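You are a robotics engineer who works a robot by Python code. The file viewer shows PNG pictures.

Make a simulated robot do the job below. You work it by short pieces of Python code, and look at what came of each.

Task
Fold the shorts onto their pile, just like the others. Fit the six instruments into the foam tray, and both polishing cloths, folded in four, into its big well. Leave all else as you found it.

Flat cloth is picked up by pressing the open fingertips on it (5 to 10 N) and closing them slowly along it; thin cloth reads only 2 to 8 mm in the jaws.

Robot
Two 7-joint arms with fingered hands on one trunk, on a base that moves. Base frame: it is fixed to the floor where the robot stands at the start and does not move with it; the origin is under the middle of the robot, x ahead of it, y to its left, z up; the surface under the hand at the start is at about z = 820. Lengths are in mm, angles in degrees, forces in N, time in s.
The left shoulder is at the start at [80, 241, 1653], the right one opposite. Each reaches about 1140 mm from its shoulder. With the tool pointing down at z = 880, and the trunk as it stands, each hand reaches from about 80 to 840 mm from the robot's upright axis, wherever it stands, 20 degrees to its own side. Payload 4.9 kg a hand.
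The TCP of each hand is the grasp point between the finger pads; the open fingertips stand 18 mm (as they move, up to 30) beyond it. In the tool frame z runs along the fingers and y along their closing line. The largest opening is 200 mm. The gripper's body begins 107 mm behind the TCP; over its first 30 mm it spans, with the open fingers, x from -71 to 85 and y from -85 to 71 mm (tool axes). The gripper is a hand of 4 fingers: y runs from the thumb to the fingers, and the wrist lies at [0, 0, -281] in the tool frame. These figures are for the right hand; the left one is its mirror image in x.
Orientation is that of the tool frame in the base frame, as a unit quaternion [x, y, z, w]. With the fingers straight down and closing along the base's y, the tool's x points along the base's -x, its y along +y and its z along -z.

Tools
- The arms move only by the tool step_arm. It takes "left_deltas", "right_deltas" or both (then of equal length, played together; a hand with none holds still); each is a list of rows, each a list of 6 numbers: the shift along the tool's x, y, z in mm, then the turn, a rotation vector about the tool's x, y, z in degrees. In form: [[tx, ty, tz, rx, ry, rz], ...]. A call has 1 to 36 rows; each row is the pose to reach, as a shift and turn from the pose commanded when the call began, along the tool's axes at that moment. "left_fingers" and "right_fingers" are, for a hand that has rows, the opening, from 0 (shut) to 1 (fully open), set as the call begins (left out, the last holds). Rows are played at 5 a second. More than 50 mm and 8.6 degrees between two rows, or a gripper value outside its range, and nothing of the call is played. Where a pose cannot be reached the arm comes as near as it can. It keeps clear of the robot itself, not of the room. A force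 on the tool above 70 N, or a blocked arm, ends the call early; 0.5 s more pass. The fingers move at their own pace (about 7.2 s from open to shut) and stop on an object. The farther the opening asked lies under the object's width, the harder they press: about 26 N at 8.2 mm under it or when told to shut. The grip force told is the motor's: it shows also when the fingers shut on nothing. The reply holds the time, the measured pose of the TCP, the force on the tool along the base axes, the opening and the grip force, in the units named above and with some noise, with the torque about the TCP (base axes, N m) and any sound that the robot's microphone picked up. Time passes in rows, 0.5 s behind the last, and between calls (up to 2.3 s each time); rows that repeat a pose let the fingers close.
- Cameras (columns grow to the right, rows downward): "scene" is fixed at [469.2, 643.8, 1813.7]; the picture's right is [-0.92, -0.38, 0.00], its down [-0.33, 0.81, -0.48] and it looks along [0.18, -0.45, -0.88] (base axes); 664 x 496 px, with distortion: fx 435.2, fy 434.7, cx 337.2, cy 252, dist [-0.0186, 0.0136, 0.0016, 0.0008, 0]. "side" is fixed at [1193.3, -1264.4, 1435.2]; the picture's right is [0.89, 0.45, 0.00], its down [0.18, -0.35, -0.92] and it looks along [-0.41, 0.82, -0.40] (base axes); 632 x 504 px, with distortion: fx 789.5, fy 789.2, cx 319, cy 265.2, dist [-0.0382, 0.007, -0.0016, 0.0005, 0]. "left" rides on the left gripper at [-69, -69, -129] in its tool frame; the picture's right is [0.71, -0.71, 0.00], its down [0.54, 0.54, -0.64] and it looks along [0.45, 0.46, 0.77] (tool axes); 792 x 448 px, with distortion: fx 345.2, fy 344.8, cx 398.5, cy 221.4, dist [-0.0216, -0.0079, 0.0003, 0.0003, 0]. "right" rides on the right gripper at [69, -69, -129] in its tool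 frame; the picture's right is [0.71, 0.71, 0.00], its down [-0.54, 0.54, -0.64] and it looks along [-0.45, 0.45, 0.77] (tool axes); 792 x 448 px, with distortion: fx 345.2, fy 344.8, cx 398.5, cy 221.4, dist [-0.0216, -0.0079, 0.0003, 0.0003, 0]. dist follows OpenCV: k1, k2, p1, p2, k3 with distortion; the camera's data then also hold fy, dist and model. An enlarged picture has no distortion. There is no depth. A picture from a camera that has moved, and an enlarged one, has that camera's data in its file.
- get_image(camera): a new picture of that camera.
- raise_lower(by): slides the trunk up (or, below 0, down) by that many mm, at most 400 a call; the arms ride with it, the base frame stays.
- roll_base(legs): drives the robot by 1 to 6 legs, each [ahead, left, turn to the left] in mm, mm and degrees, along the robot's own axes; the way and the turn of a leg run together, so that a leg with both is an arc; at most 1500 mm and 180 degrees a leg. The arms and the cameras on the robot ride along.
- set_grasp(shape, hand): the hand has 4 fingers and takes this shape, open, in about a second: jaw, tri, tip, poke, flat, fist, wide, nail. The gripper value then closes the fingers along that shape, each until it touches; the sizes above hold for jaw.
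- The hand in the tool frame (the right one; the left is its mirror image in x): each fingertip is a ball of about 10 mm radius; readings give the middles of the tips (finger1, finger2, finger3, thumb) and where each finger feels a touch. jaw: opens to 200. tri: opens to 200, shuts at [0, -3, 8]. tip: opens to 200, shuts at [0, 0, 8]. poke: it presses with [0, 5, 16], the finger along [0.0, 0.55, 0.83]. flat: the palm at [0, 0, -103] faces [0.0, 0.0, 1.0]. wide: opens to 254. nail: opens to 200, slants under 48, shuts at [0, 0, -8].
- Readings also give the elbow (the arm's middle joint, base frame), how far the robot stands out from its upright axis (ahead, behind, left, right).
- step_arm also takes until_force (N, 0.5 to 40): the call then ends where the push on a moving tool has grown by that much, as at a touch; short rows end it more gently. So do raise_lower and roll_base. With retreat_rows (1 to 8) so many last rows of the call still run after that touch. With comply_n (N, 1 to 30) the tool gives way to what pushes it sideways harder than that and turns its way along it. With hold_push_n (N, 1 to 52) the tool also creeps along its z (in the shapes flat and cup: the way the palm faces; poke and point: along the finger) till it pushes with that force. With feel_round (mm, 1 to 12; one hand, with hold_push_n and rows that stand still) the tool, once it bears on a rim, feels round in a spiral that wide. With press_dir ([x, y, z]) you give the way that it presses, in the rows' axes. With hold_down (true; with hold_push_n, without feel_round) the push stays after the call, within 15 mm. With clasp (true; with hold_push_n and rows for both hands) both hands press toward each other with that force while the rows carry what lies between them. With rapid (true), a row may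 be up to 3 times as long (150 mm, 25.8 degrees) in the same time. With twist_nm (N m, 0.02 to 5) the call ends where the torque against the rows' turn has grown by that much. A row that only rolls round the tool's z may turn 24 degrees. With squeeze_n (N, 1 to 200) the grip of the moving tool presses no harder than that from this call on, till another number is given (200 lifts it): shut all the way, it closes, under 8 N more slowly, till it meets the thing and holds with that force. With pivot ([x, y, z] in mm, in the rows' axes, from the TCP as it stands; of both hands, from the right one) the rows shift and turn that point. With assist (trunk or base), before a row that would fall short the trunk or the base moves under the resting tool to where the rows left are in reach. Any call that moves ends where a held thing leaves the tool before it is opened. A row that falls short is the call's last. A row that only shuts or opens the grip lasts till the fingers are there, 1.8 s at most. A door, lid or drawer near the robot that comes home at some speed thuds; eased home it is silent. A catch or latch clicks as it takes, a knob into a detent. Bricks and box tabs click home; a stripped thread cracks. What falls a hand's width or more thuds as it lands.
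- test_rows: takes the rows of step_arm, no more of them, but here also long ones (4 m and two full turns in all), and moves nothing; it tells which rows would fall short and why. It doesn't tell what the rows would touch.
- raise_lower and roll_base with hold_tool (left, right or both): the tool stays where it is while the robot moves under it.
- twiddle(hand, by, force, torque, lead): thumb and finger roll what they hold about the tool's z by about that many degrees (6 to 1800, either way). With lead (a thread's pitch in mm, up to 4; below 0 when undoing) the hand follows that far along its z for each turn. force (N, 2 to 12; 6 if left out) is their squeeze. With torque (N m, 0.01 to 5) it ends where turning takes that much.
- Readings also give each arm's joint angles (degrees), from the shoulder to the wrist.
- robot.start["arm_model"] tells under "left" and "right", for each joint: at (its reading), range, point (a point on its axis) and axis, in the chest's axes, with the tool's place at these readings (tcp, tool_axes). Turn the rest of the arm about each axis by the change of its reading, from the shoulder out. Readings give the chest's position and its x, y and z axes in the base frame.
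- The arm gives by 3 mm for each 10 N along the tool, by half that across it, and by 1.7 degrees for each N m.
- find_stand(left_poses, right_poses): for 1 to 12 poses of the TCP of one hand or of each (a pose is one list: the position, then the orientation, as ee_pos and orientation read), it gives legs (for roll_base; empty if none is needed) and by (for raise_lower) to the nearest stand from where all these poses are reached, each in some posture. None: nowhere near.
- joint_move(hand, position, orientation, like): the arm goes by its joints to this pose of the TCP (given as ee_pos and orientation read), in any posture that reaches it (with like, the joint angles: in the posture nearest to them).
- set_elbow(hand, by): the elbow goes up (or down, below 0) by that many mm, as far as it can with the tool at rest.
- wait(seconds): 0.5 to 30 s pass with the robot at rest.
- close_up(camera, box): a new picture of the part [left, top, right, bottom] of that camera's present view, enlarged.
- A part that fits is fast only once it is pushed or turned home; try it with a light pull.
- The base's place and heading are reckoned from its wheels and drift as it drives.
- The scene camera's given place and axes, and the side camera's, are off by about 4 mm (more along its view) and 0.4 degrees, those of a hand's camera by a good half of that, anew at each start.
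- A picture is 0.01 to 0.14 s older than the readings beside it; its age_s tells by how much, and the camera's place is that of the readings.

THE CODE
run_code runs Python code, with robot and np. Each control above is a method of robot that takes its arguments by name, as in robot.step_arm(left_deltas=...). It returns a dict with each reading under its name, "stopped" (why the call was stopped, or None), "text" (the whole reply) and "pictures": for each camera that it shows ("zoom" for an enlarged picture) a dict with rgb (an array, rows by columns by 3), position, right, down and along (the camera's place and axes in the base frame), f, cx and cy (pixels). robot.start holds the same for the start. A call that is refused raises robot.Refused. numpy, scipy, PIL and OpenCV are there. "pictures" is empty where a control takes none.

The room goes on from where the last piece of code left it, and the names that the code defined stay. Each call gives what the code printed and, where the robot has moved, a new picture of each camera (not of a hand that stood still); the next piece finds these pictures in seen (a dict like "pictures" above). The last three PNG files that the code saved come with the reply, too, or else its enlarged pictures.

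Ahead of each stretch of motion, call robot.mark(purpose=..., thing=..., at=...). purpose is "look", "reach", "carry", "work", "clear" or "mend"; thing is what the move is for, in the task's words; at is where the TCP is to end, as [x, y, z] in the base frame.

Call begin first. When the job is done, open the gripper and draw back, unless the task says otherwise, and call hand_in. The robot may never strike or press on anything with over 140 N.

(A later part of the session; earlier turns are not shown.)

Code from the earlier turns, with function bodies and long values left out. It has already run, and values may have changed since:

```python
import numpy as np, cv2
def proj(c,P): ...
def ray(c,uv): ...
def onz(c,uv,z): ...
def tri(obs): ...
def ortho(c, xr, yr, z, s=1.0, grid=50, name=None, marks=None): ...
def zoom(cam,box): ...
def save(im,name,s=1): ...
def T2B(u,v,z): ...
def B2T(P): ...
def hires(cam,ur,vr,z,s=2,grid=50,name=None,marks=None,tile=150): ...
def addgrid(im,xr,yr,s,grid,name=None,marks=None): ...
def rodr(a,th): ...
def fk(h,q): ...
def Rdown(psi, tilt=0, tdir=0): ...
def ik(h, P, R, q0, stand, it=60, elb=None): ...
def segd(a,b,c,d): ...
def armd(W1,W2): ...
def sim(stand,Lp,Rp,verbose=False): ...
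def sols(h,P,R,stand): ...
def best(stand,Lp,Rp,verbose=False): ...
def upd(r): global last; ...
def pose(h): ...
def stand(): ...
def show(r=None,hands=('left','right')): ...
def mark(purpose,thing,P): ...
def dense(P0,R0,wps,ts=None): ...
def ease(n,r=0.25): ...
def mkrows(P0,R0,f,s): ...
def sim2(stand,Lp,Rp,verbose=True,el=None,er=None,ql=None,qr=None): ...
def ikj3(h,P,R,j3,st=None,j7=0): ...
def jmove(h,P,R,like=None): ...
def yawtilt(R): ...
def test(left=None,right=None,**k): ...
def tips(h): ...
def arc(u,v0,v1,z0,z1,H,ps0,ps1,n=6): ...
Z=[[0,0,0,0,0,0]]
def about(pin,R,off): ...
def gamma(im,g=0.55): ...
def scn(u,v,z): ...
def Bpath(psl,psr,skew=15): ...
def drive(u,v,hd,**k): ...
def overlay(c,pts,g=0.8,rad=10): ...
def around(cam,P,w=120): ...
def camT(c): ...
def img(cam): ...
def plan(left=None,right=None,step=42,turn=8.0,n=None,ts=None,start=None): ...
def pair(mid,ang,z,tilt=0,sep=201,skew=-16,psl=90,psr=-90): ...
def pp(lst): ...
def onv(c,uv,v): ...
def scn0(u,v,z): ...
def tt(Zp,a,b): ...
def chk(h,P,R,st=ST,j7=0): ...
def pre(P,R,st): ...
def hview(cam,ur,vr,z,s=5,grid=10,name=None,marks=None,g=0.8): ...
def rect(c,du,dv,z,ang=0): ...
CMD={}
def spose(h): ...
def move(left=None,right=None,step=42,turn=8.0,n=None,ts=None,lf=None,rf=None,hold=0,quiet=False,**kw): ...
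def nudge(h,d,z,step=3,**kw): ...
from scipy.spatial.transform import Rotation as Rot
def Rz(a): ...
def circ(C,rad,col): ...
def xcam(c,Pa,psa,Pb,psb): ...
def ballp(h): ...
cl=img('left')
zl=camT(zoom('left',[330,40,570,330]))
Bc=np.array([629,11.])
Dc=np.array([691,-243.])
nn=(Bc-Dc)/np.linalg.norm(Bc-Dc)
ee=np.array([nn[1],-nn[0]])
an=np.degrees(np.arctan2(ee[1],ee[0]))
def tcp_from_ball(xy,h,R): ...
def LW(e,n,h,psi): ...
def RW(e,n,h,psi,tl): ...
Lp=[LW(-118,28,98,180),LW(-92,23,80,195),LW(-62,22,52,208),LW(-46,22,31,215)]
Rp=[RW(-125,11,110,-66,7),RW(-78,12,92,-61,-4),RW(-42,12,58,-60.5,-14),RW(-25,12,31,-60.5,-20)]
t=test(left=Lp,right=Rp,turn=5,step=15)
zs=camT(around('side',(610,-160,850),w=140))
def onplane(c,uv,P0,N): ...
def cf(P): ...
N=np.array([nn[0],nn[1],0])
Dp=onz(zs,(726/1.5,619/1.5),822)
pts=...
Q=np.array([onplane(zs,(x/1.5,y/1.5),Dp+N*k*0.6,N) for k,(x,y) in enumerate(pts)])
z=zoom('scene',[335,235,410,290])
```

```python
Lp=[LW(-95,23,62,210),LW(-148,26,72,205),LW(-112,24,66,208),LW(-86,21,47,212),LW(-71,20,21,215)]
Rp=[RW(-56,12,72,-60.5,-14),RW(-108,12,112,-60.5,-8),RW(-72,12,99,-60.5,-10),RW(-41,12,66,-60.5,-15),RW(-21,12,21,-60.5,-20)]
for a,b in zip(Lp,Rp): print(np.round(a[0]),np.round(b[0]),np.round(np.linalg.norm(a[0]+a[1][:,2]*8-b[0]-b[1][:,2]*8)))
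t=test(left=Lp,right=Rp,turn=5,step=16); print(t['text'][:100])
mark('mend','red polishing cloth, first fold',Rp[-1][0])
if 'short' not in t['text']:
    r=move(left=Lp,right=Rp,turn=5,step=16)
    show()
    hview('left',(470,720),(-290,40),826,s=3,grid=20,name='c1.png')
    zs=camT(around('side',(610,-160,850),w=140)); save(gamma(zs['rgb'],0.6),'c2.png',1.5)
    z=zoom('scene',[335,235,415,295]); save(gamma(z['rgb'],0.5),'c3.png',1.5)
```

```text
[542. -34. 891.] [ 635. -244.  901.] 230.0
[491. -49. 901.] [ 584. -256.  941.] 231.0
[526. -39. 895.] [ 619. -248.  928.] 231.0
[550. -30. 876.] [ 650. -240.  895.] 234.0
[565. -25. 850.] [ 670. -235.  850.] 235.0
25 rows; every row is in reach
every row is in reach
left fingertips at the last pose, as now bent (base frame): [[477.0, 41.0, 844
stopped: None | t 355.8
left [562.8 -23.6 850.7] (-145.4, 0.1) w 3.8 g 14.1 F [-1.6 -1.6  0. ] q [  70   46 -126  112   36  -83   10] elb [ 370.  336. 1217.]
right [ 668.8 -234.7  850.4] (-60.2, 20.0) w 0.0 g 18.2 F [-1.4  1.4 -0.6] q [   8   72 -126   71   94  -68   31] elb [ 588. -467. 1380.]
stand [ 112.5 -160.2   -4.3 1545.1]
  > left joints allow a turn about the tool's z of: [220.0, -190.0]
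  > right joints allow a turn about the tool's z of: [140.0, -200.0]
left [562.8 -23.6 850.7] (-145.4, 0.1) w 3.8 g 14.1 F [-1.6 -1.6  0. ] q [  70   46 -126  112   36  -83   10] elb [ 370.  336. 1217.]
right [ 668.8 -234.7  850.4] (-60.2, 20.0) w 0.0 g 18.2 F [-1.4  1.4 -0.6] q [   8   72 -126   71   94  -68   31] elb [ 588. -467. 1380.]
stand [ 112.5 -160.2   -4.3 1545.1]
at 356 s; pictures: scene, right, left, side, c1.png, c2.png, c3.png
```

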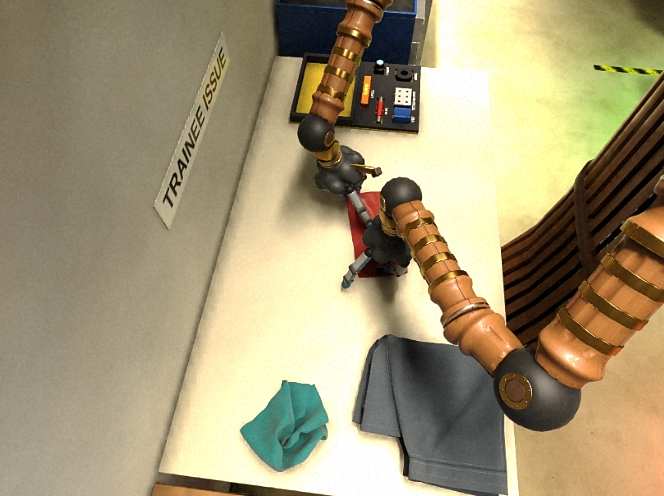

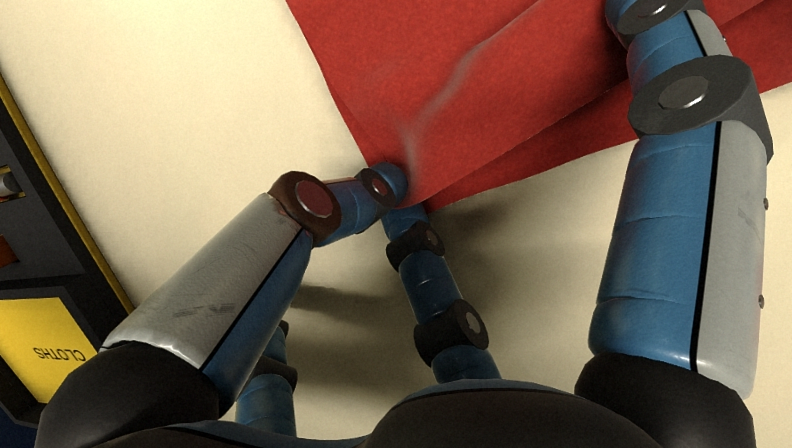

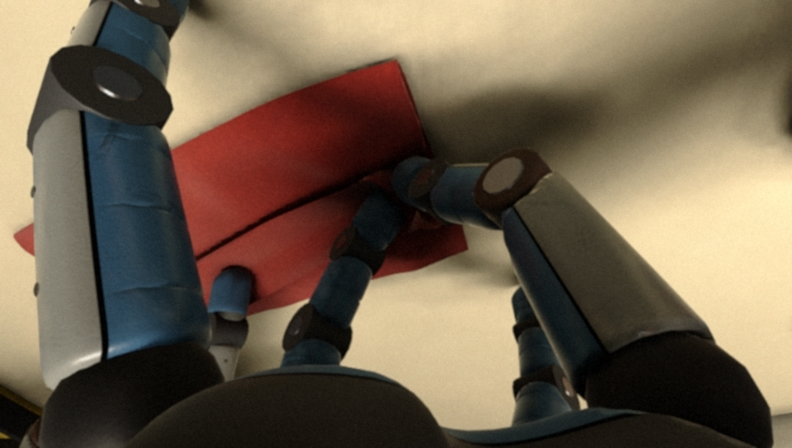

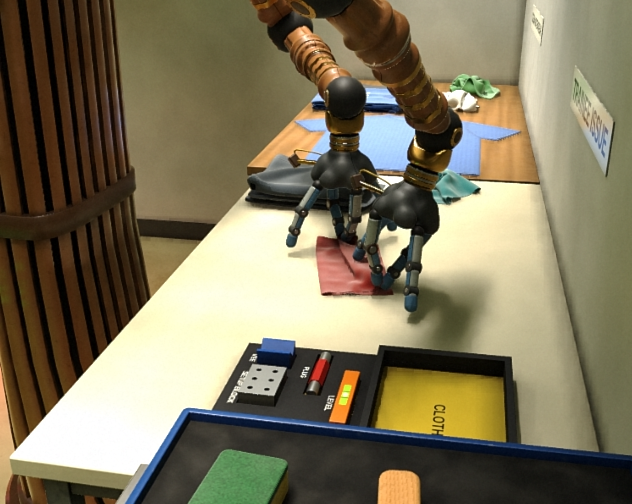

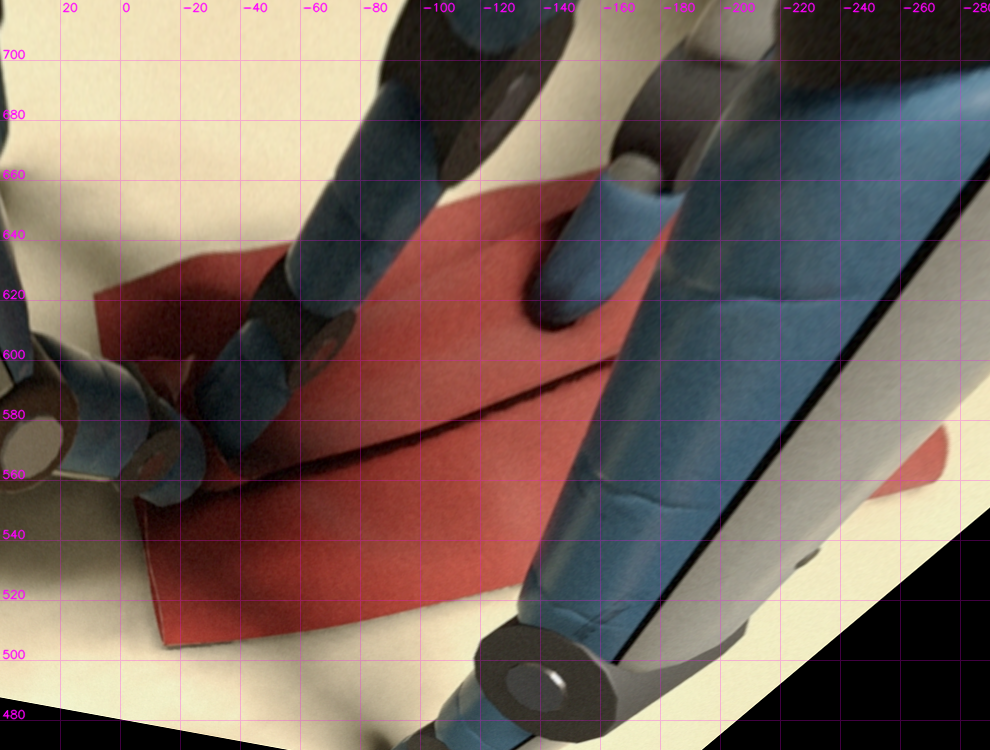

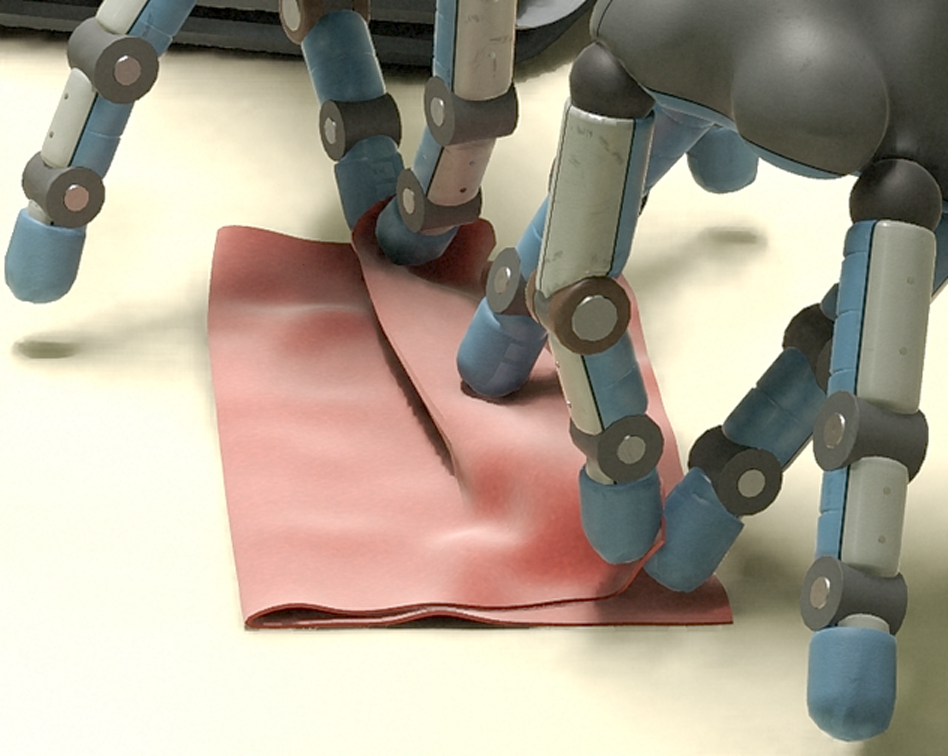

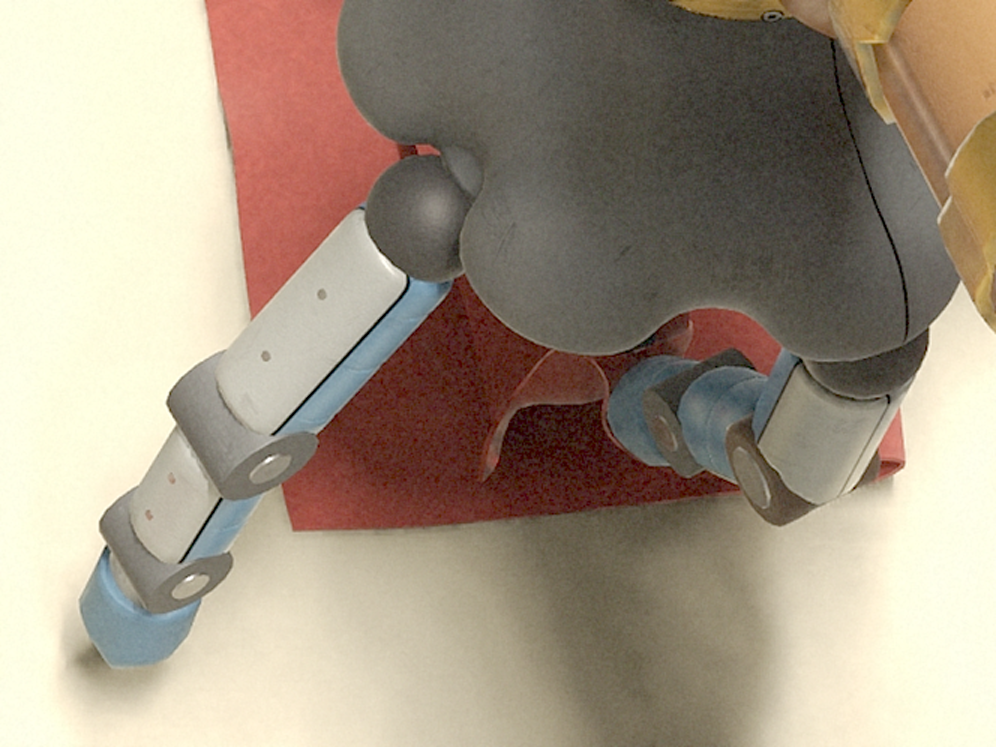

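```python
def wrows(h,W,Rs=None):
    P0,R0=CMD[h]; rows=[]
    for i,w in enumerate(W):
        rv=np.zeros(3) if Rs is None else np.degrees(Rot.from_matrix(R0.T@Rs[i]).as_rotvec())
        rows.append(list(R0.T@np.array(w,float))+list(rv))
    return rows,(P0+np.array(W[-1],float),R0 if Rs is None else Rs[-1])
def wmove(h,W,Rs=None,f=None,**kw):
    rows,end=wrows(h,W,Rs); a={h+'_deltas':rows}
    if f is not None: a[h+'_fingers']=f
    r=upd(robot.step_arm(**a,**kw)); CMD[h]=end
    if r['stopped']: print('STOPPED',r['stopped']); CMD[h]=pose(h)
    return r
E3=np.array([ee[0],ee[1],0]); N3=np.array([nn[0],nn[1],0]); U3=np.array([0,0,1.])
mark('clear','red polishing cloth',CMD['right'][0]+45*E3+75*U3-90*N3)
W=[0*E3,1*E3,3*E3+1*U3,9*E3+4*U3,18*E3+12*U3,30*E3+30*U3-5*N3,40*E3+55*U3-25*N3,45*E3+70*U3-58*N3,45*E3+75*U3-90*N3]
r=wmove('right',W,f=0.2)
show()
zs=camT(around('side',(610,-160,850),w=140)); save(gamma(zs['rgb'],0.6),'c2.png',1.5)
hview('right',(500,740),(-300,-20),826,s=3,grid=20,name='c1.png')
```

```text
left [562.8 -24.1 850.7] (-145.4, 0.1) w 3.8 g 13.7 F [-2.6 -1.9  1. ] q [  70   46 -126  112   36  -83   10] elb [ 369.  336. 1218.]
right [ 734.6 -311.8  924.8] (-60.1, 19.9) w 39.5 g 0.0 F [ 1.3  1.7 -0.3] q [  15   78 -124   72   98  -72   22] elb [ 594. -522. 1434.]
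stand [ 112.5 -160.2   -4.3 1545.8]
at 359 s; pictures: scene, right, side, c2.png, c1.png
```

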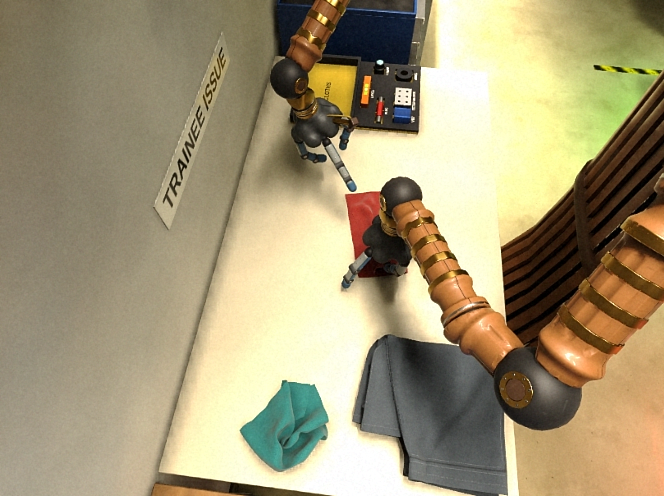

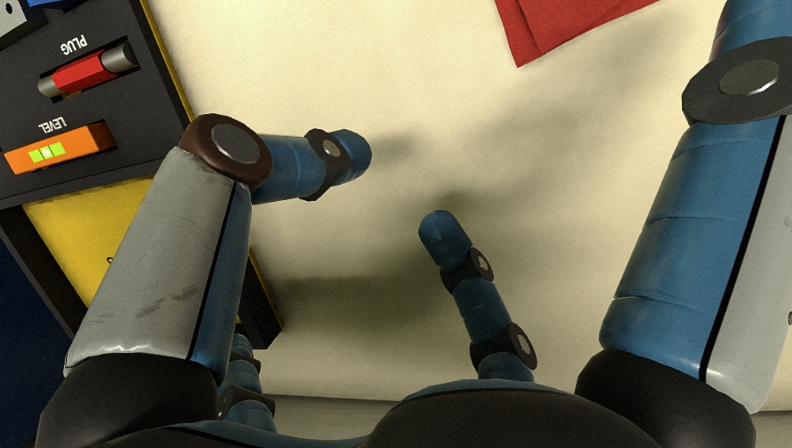

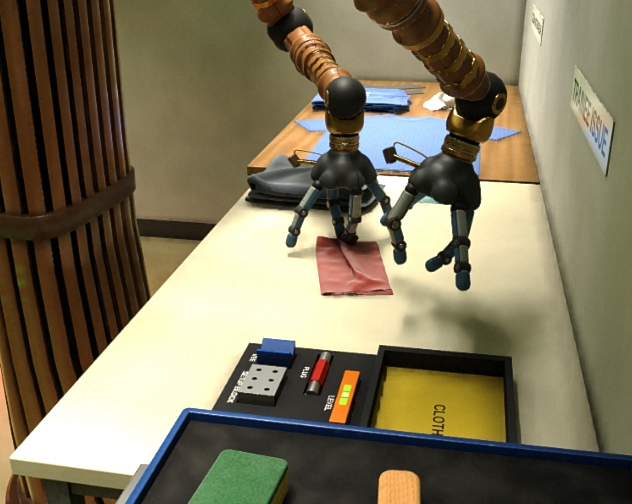

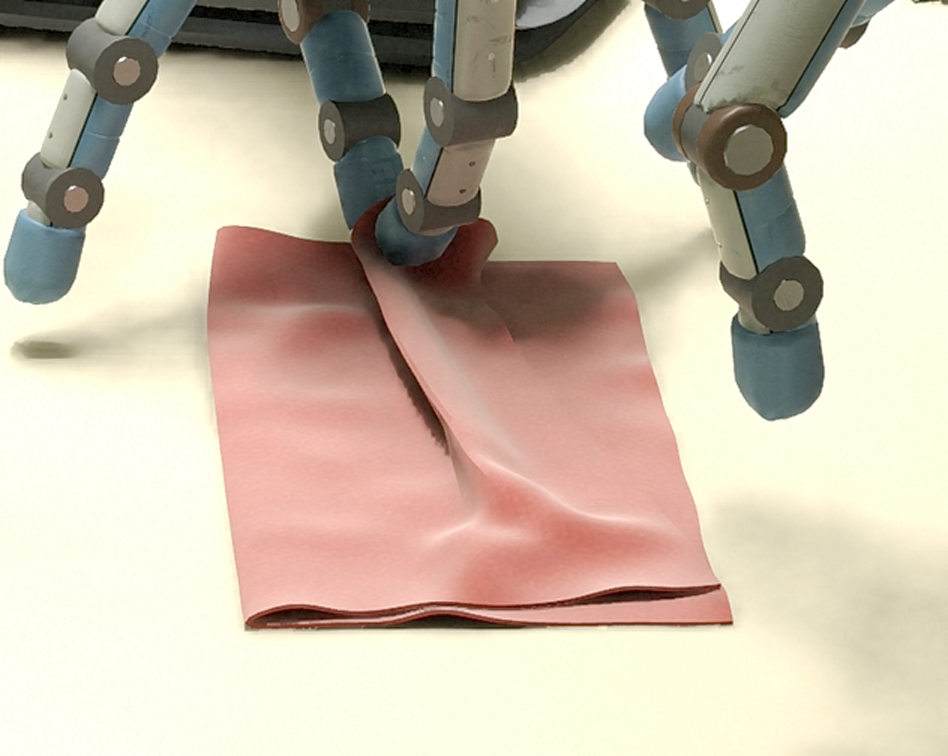

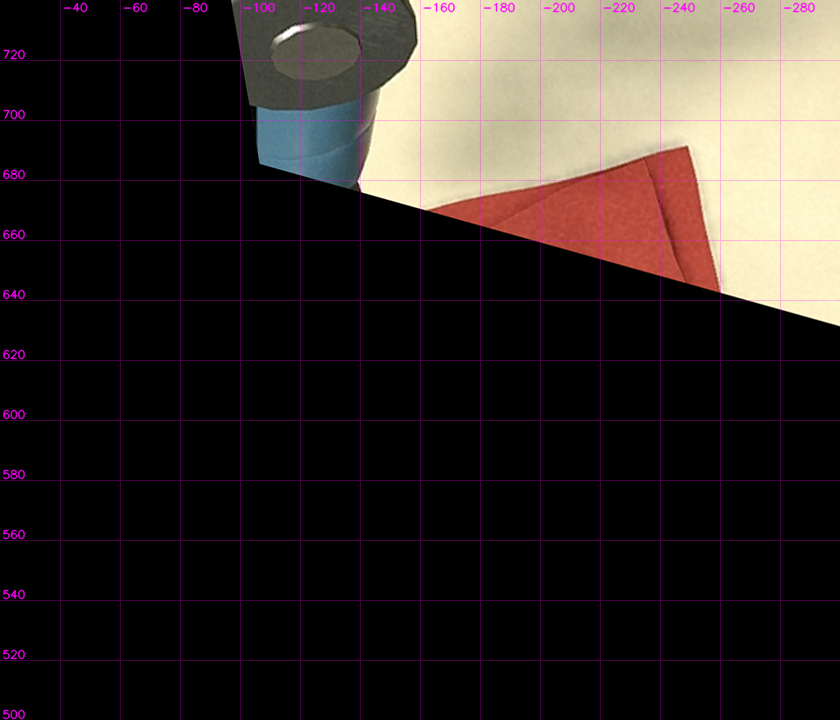

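```python
mark('work','red polishing cloth, smooth the pleat',CMD['left'][0]+18*E3-8*U3)
P,_=LW(-70,19,17,262)
r=move(left=[(P,Rdown(262))],turn=7)
r=upd(robot.step_arm(left_deltas=Z*4,hold_push_n=4))
show(hands=('left',))
zs=camT(around('side',(590,-100,840),w=110)); save(gamma(zs['rgb'],0.6),'c1.png',1.4)
z=zoom('left',[290,90,520,300]); save(gamma(z['rgb'],0.5),'c2.png',1.4)
```

```text
stopped: None | t 360.8
left [563.3 -22.8 846.6] (-98.5, 0.2) w 3.8 g 14.1 F [-2.  -3.2 -1.7] q [  82   34 -125  112   28  -90   44] elb [ 293.  294. 1162.]
stand [ 112.5 -160.2   -4.3 1544.4]
  > left joints allow a turn about the tool's z of: [270.0, -140.0]
left [563.4 -22.5 841.7] (-98.6, 0.2) w 3.8 g 14.0 F [-1.1 -2.4  1.2] q [  82   34 -125  111   28  -90   44] elb [ 293.  293. 1162.]
stand [ 112.5 -160.2   -4.3 1544.4]
at 362 s; pictures: scene, left, side, c1.png, c2.png
```

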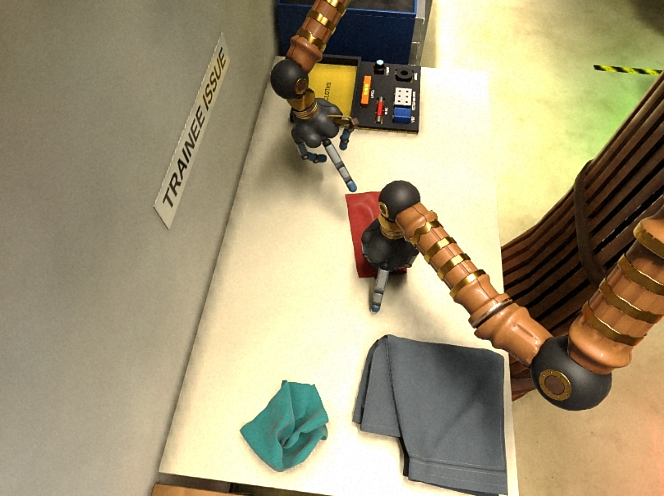

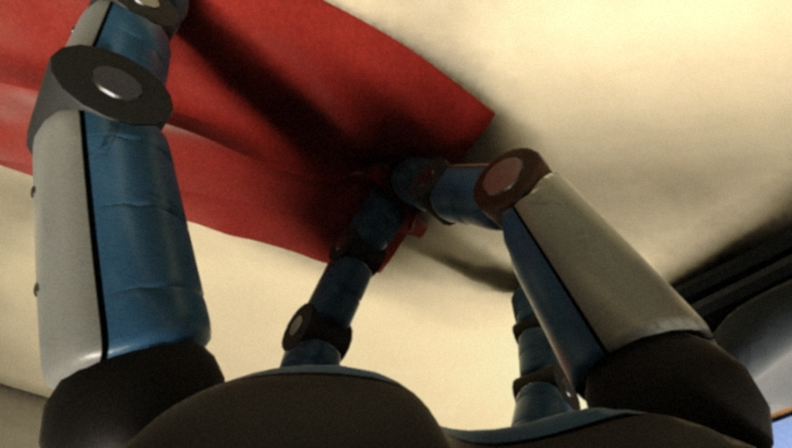

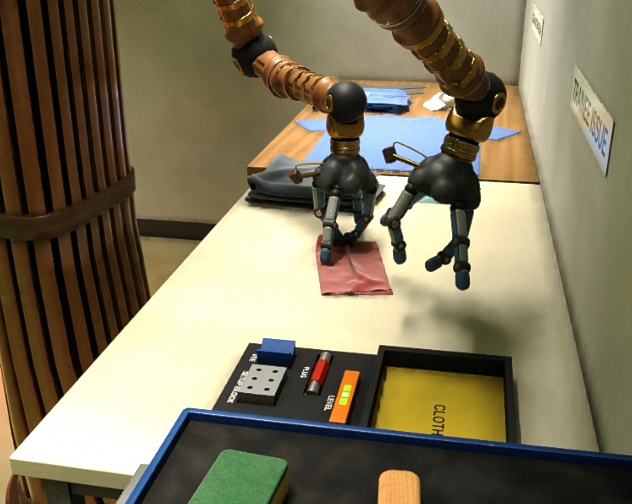

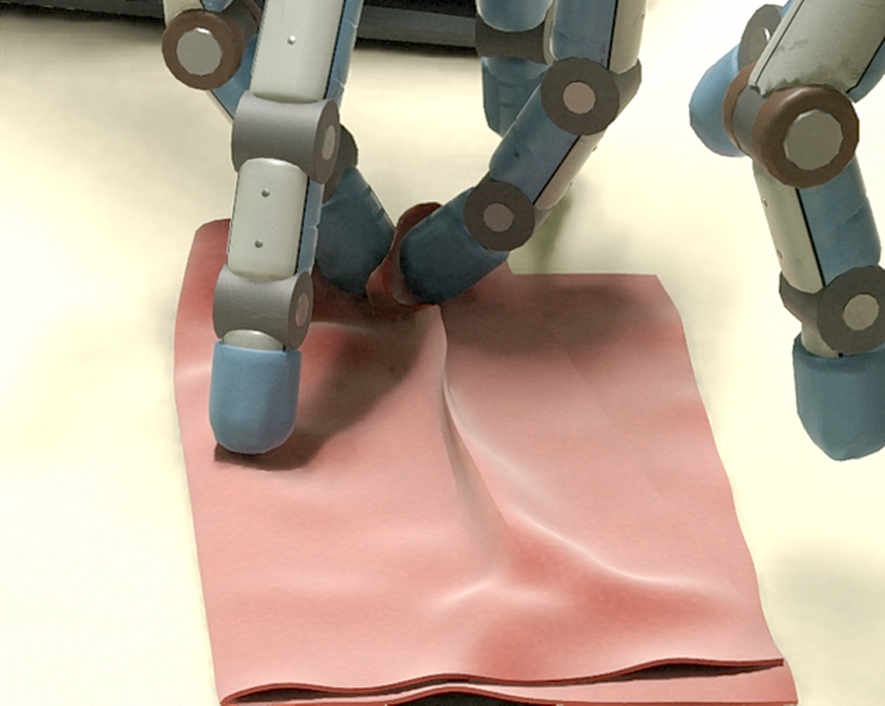

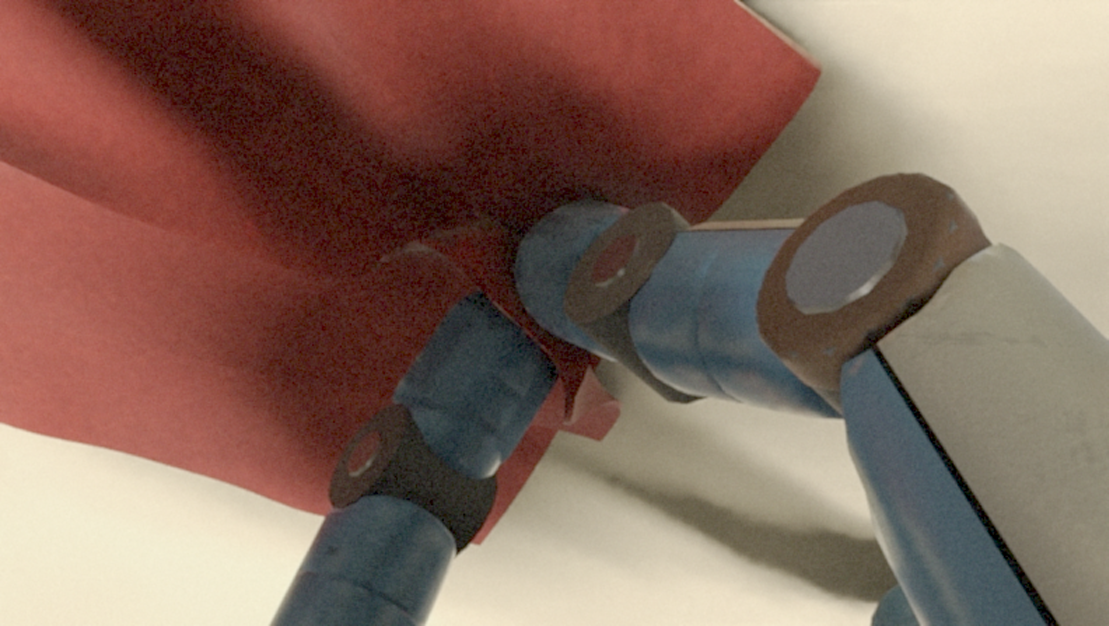

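```python
rows=[[0.25*y,y,0,0,0,0] for y in (1,3,6,9,12,15,18,21,23,23)]
print(pose('left')[1][:,0])
r=upd(robot.step_arm(left_deltas=rows,left_fingers=0.25,hold_push_n=4))
show(hands=('left',)); print(tips('left'))
zs=camT(around('side',(590,-100,840),w=110)); save(gamma(zs['rgb'],0.6),'c1.png',1.4)
z=zoom('left',[290,90,520,300]); save(gamma(z['rgb'],0.5),'c2.png',1.4)
```

```text
[ 0.14987322  0.9887017  -0.00264104]
left [587.1 -20.5 840.4] (-98.0, 0.5) w 49.0 g 0.1 F [-0.9 -3.   8.2] q [  80   33 -120  108   28  -90   42] elb [ 304.  283. 1159.]
stand [ 112.5 -160.2   -4.3 1544.5]
[[ 566.46296436 -164.77788359  854.86745067]
 [ 620.6877373   -24.66174407  832.09243265]
 [ 607.79088101  123.87166238  852.53230222]
 [ 554.57435106  -15.80781442  831.89726643]]
at 364 s; pictures: scene, left, side, c1.png, c2.png
```

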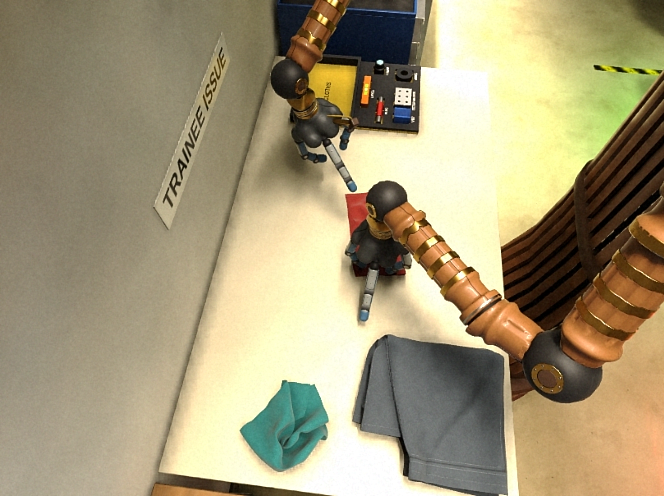

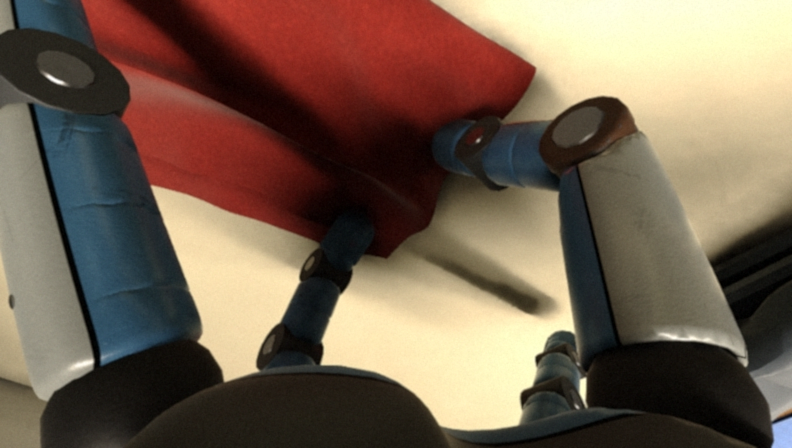

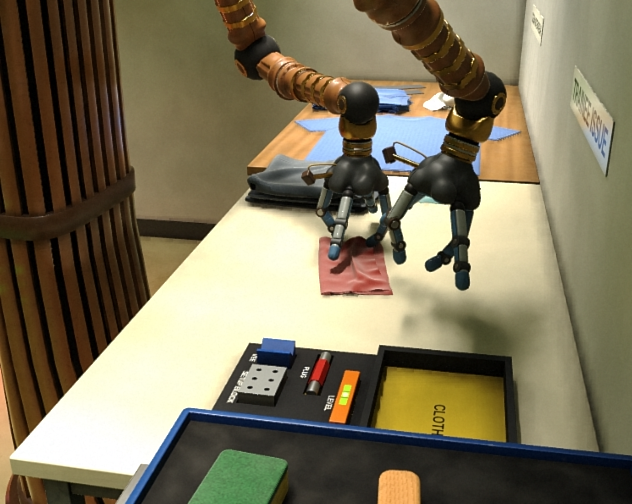

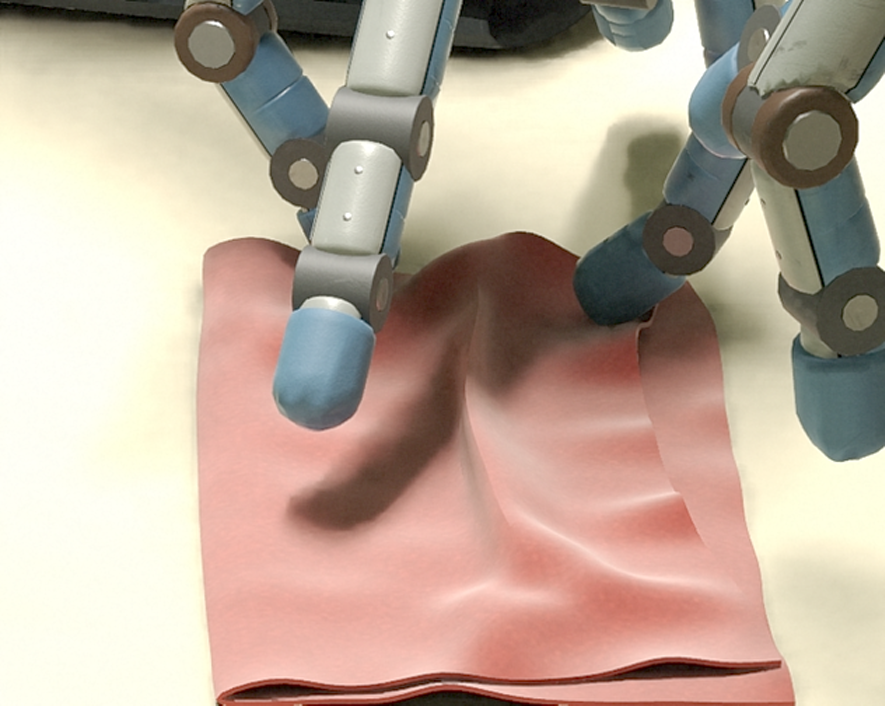

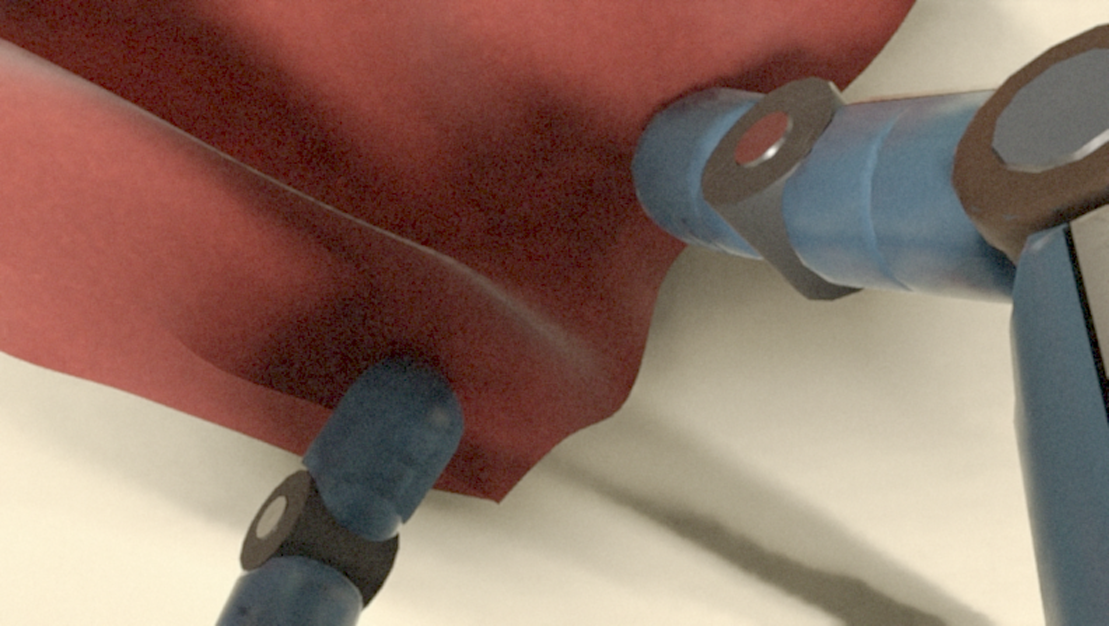

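```python
rows=[[0.25*y,y,0,0,0,0] for y in (1.5,4,6,6)]
r=upd(robot.step_arm(left_deltas=rows,left_fingers=0.30,hold_push_n=4))
CMD['left']=(pose('left')[0],Rdown(262))
mark('clear','red polishing cloth',(640,260,1000))
p=CMD['left'][0]
r=move(left=[(p+[0,0,30],Rdown(262)),(p+[10,60,110],Rdown(262)),(np.array([640,270,1000.]),Rdown(262))],step=30)
show()
hires('scene',(470,730),(-320,40),825,s=3,grid=20,name='c1.png')
zs=camT(around('side',(600,-140,840),w=130)); save(gamma(zs['rgb'],0.7),'c2.png',1.5)
```

```text
stopped: None | t 369.4
left [642.  269.9 999.2] (-98.1, 0.2) w 61.6 g 0.0 F [-2.  -2.   0.3] q [  94   55 -103  114   53  -94   20] elb [ 257.  432. 1281.]
stand [ 112.5 -160.2   -4.3 1545.9]
  > left joints allow a turn about the tool's z of: [210.0, -180.0]
left [642.  269.9 999.2] (-98.1, 0.2) w 61.6 g 0.0 F [-2.  -2.   0.3] q [  94   55 -103  114   53  -94   20] elb [ 257.  432. 1281.]
right [ 733.8 -311.2  924.9] (-60.1, 20.0) w 39.5 g 0.1 F [ 1.7  2.1 -0.5] q [  15   78 -124   72   98  -72   22] elb [ 594. -522. 1434.]
stand [ 112.5 -160.2   -4.3 1545.9]
at 369 s; pictures: scene, left, side, c1.png, c2.png
```

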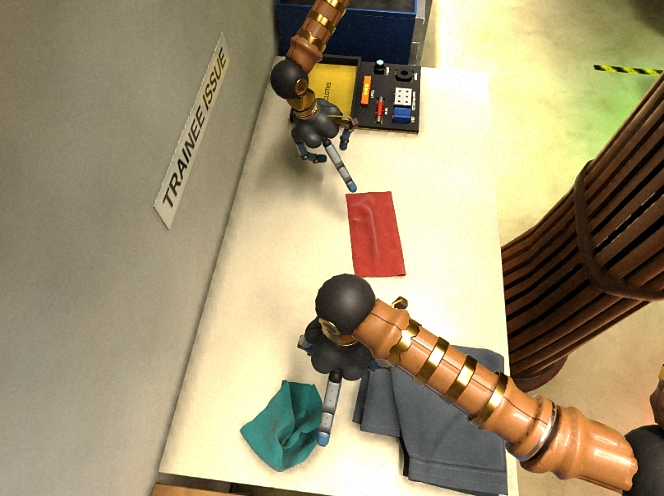

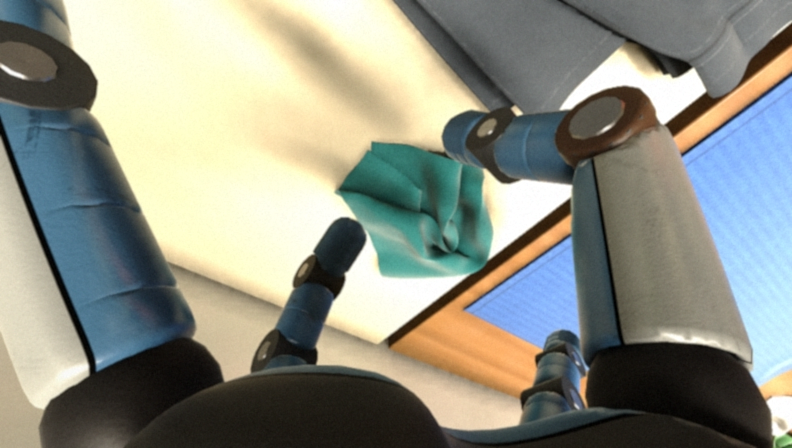

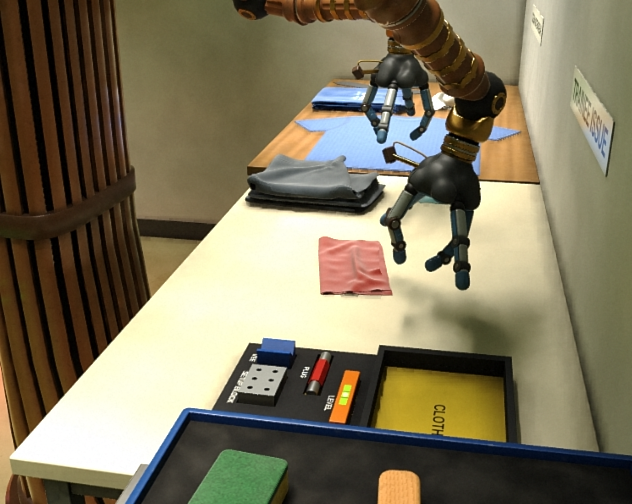

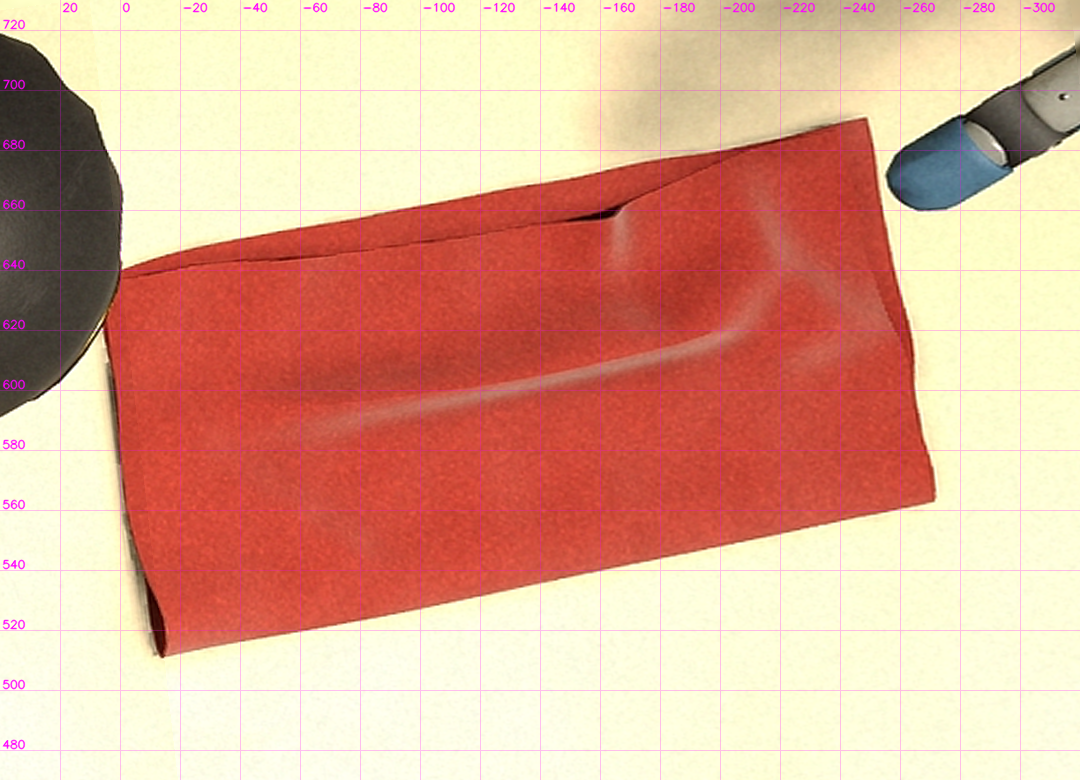

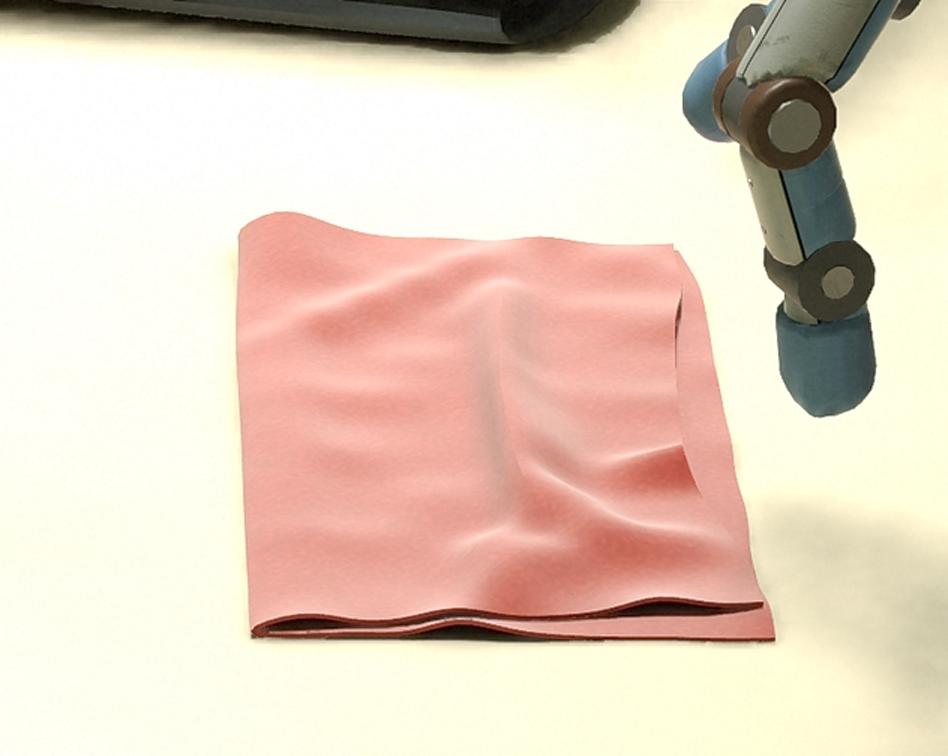

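```python
PM=np.array([600.8,-132.0,848.])
RM=Rdown(11.5)
mark('reach','red polishing cloth, middle of the strip',PM)
pathR=[(np.array([650,-190,925.]),Rdown(-12,-5,60)),(PM+[0,0,45],RM)]
t=test(right=pathR+[(PM,RM)]); print(t['text'][:100])
t=test(right=[(np.array([700,-400,1020.]),Rdown(-40)),(np.array([862,-718,1010.]),Rdown(-90)),(np.array([760,-718,880.]),Rdown(-90,30,0))]); print(t['text'][:200])
r=move(right=pathR,rf=0.25,hold=1)
show(hands=('right',))
hview('right',(480,730),(-300,30),825,s=3,grid=20,name='c1.png',marks=[PM-[0,0,23]])
```

```text
13 rows; every row is in reach
every row is in reach
right fingertips at the last pose, as now bent (base frame): [[485.0, -27.0, 8
28 rows; every row is in reach
every row is in reach
right fingertips at the last pose, as now bent (base frame): [[881.0, -343.0, 892.0], [956.0, -474.0, 889.0], [960.0, -624.0, 892.0], [906.0, -488.0, 859.0]]
stopped: None | t 372.6
right [ 599.6 -131.7  894.1] (11.4, 0.2) w 49.0 g 0.1 F [ 1.  -0.3 -0.2] q [   7   79 -130   99   69  -54   -3] elb [ 605. -461. 1432.]
stand [ 112.5 -160.2   -4.3 1545.4]
  > right joints allow a turn about the tool's z of: [230.0, -170.0]
right [ 599.6 -131.7  894.1] (11.4, 0.2) w 49.0 g 0.1 F [ 1.  -0.3 -0.2] q [   7   79 -130   99   69  -54   -3] elb [ 605. -461. 1432.]
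stand [ 112.5 -160.2   -4.3 1545.4]
at 373 s; pictures: scene, right, side, c1.png
```

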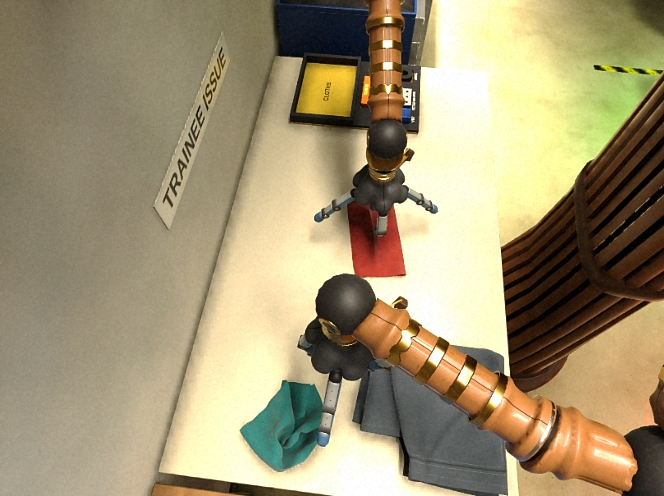

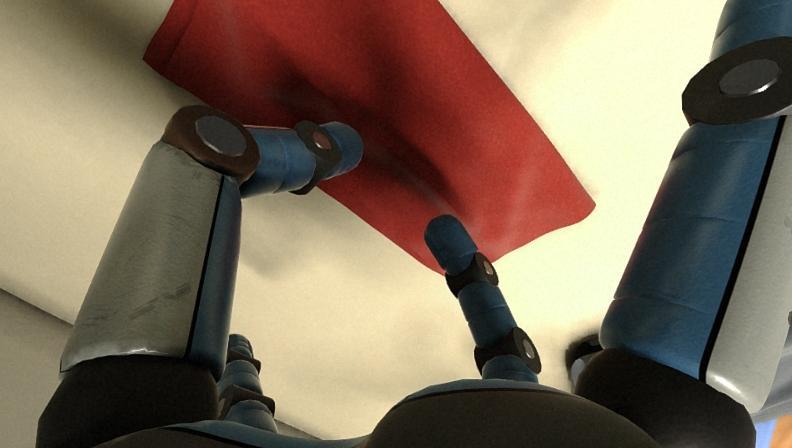

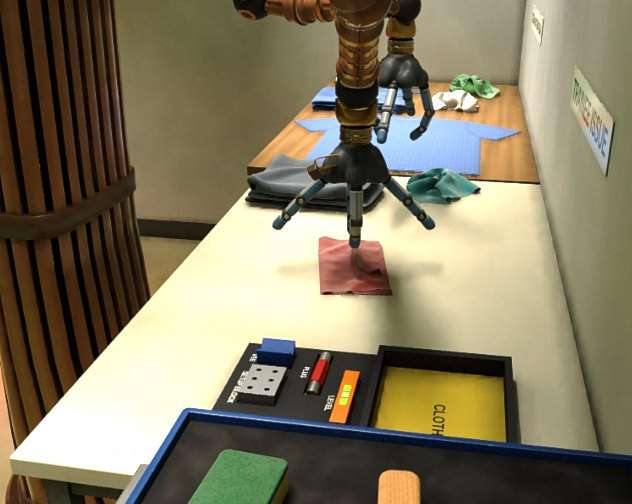

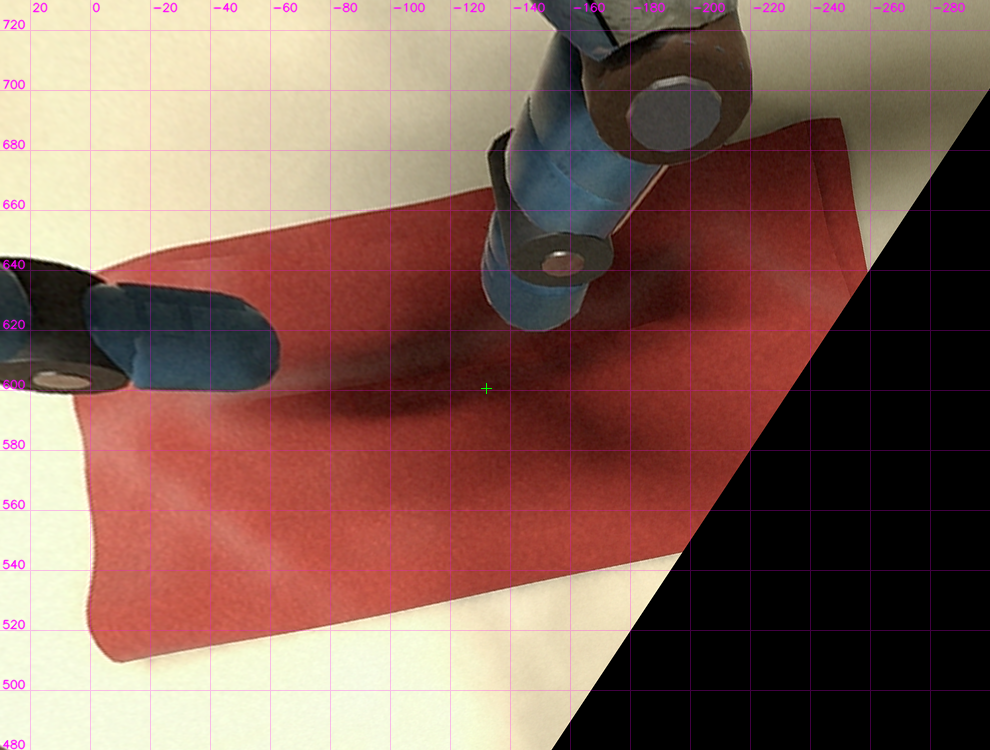

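```python
p=pose('right')[0]
r=nudge('right',(600-p[0],-131-p[1]),848,step=16)
r=upd(robot.step_arm(right_deltas=Z*7,hold_push_n=8))
show(hands=('right',))
r=upd(robot.step_arm(right_deltas=Z*13,right_fingers=0,hold_push_n=8,squeeze_n=22))
show(hands=('right',)); print(r['right_fingertips'])
CMD['right']=(pose('right')[0],RM)
zs=camT(around('side',(600,-140,840),w=130)); save(gamma(zs['rgb'],0.7),'c2.png',1.5)
hires('scene',(470,730),(-300,20),825,s=3,grid=20,name='c1.png')
```

```text
stopped: None | t 373.9
right [ 600.3 -130.6  847.7] (11.4, 0.3) w 49.0 g 0.0 F [0.1 0.9 1.3] q [   7   72 -129   93   66  -54   -6] elb [ 591. -460. 1386.]
stand [ 112.5 -160.2   -4.3 1545.1]
  > right joints allow a turn about the tool's z of: [230.0, -170.0]
right [ 600.1 -131.1  840.5] (11.4, 0.2) w 49.4 g 0.0 F [1.  0.7 5.3] q [   7   72 -129   92   66  -54   -6] elb [ 589. -458. 1381.]
stand [ 112.5 -160.2   -4.3 1545.2]
right [ 599.9 -130.8  838.5] (11.4, 0.2) w 8.0 g 22.1 F [0.2 0.  8.2] q [   7   72 -129   92   66  -54   -6] elb [ 589. -458. 1379.]
stand [ 112.5 -160.2   -4.3 1545.2]
[[115.8, -0.2, 5.7], [1.0, 9.3, 6.0], [-126.0, -0.7, 1.4], [0.4, -9.8, 5.9]]
at 380 s; pictures: scene, right, side, c2.png, c1.png
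```

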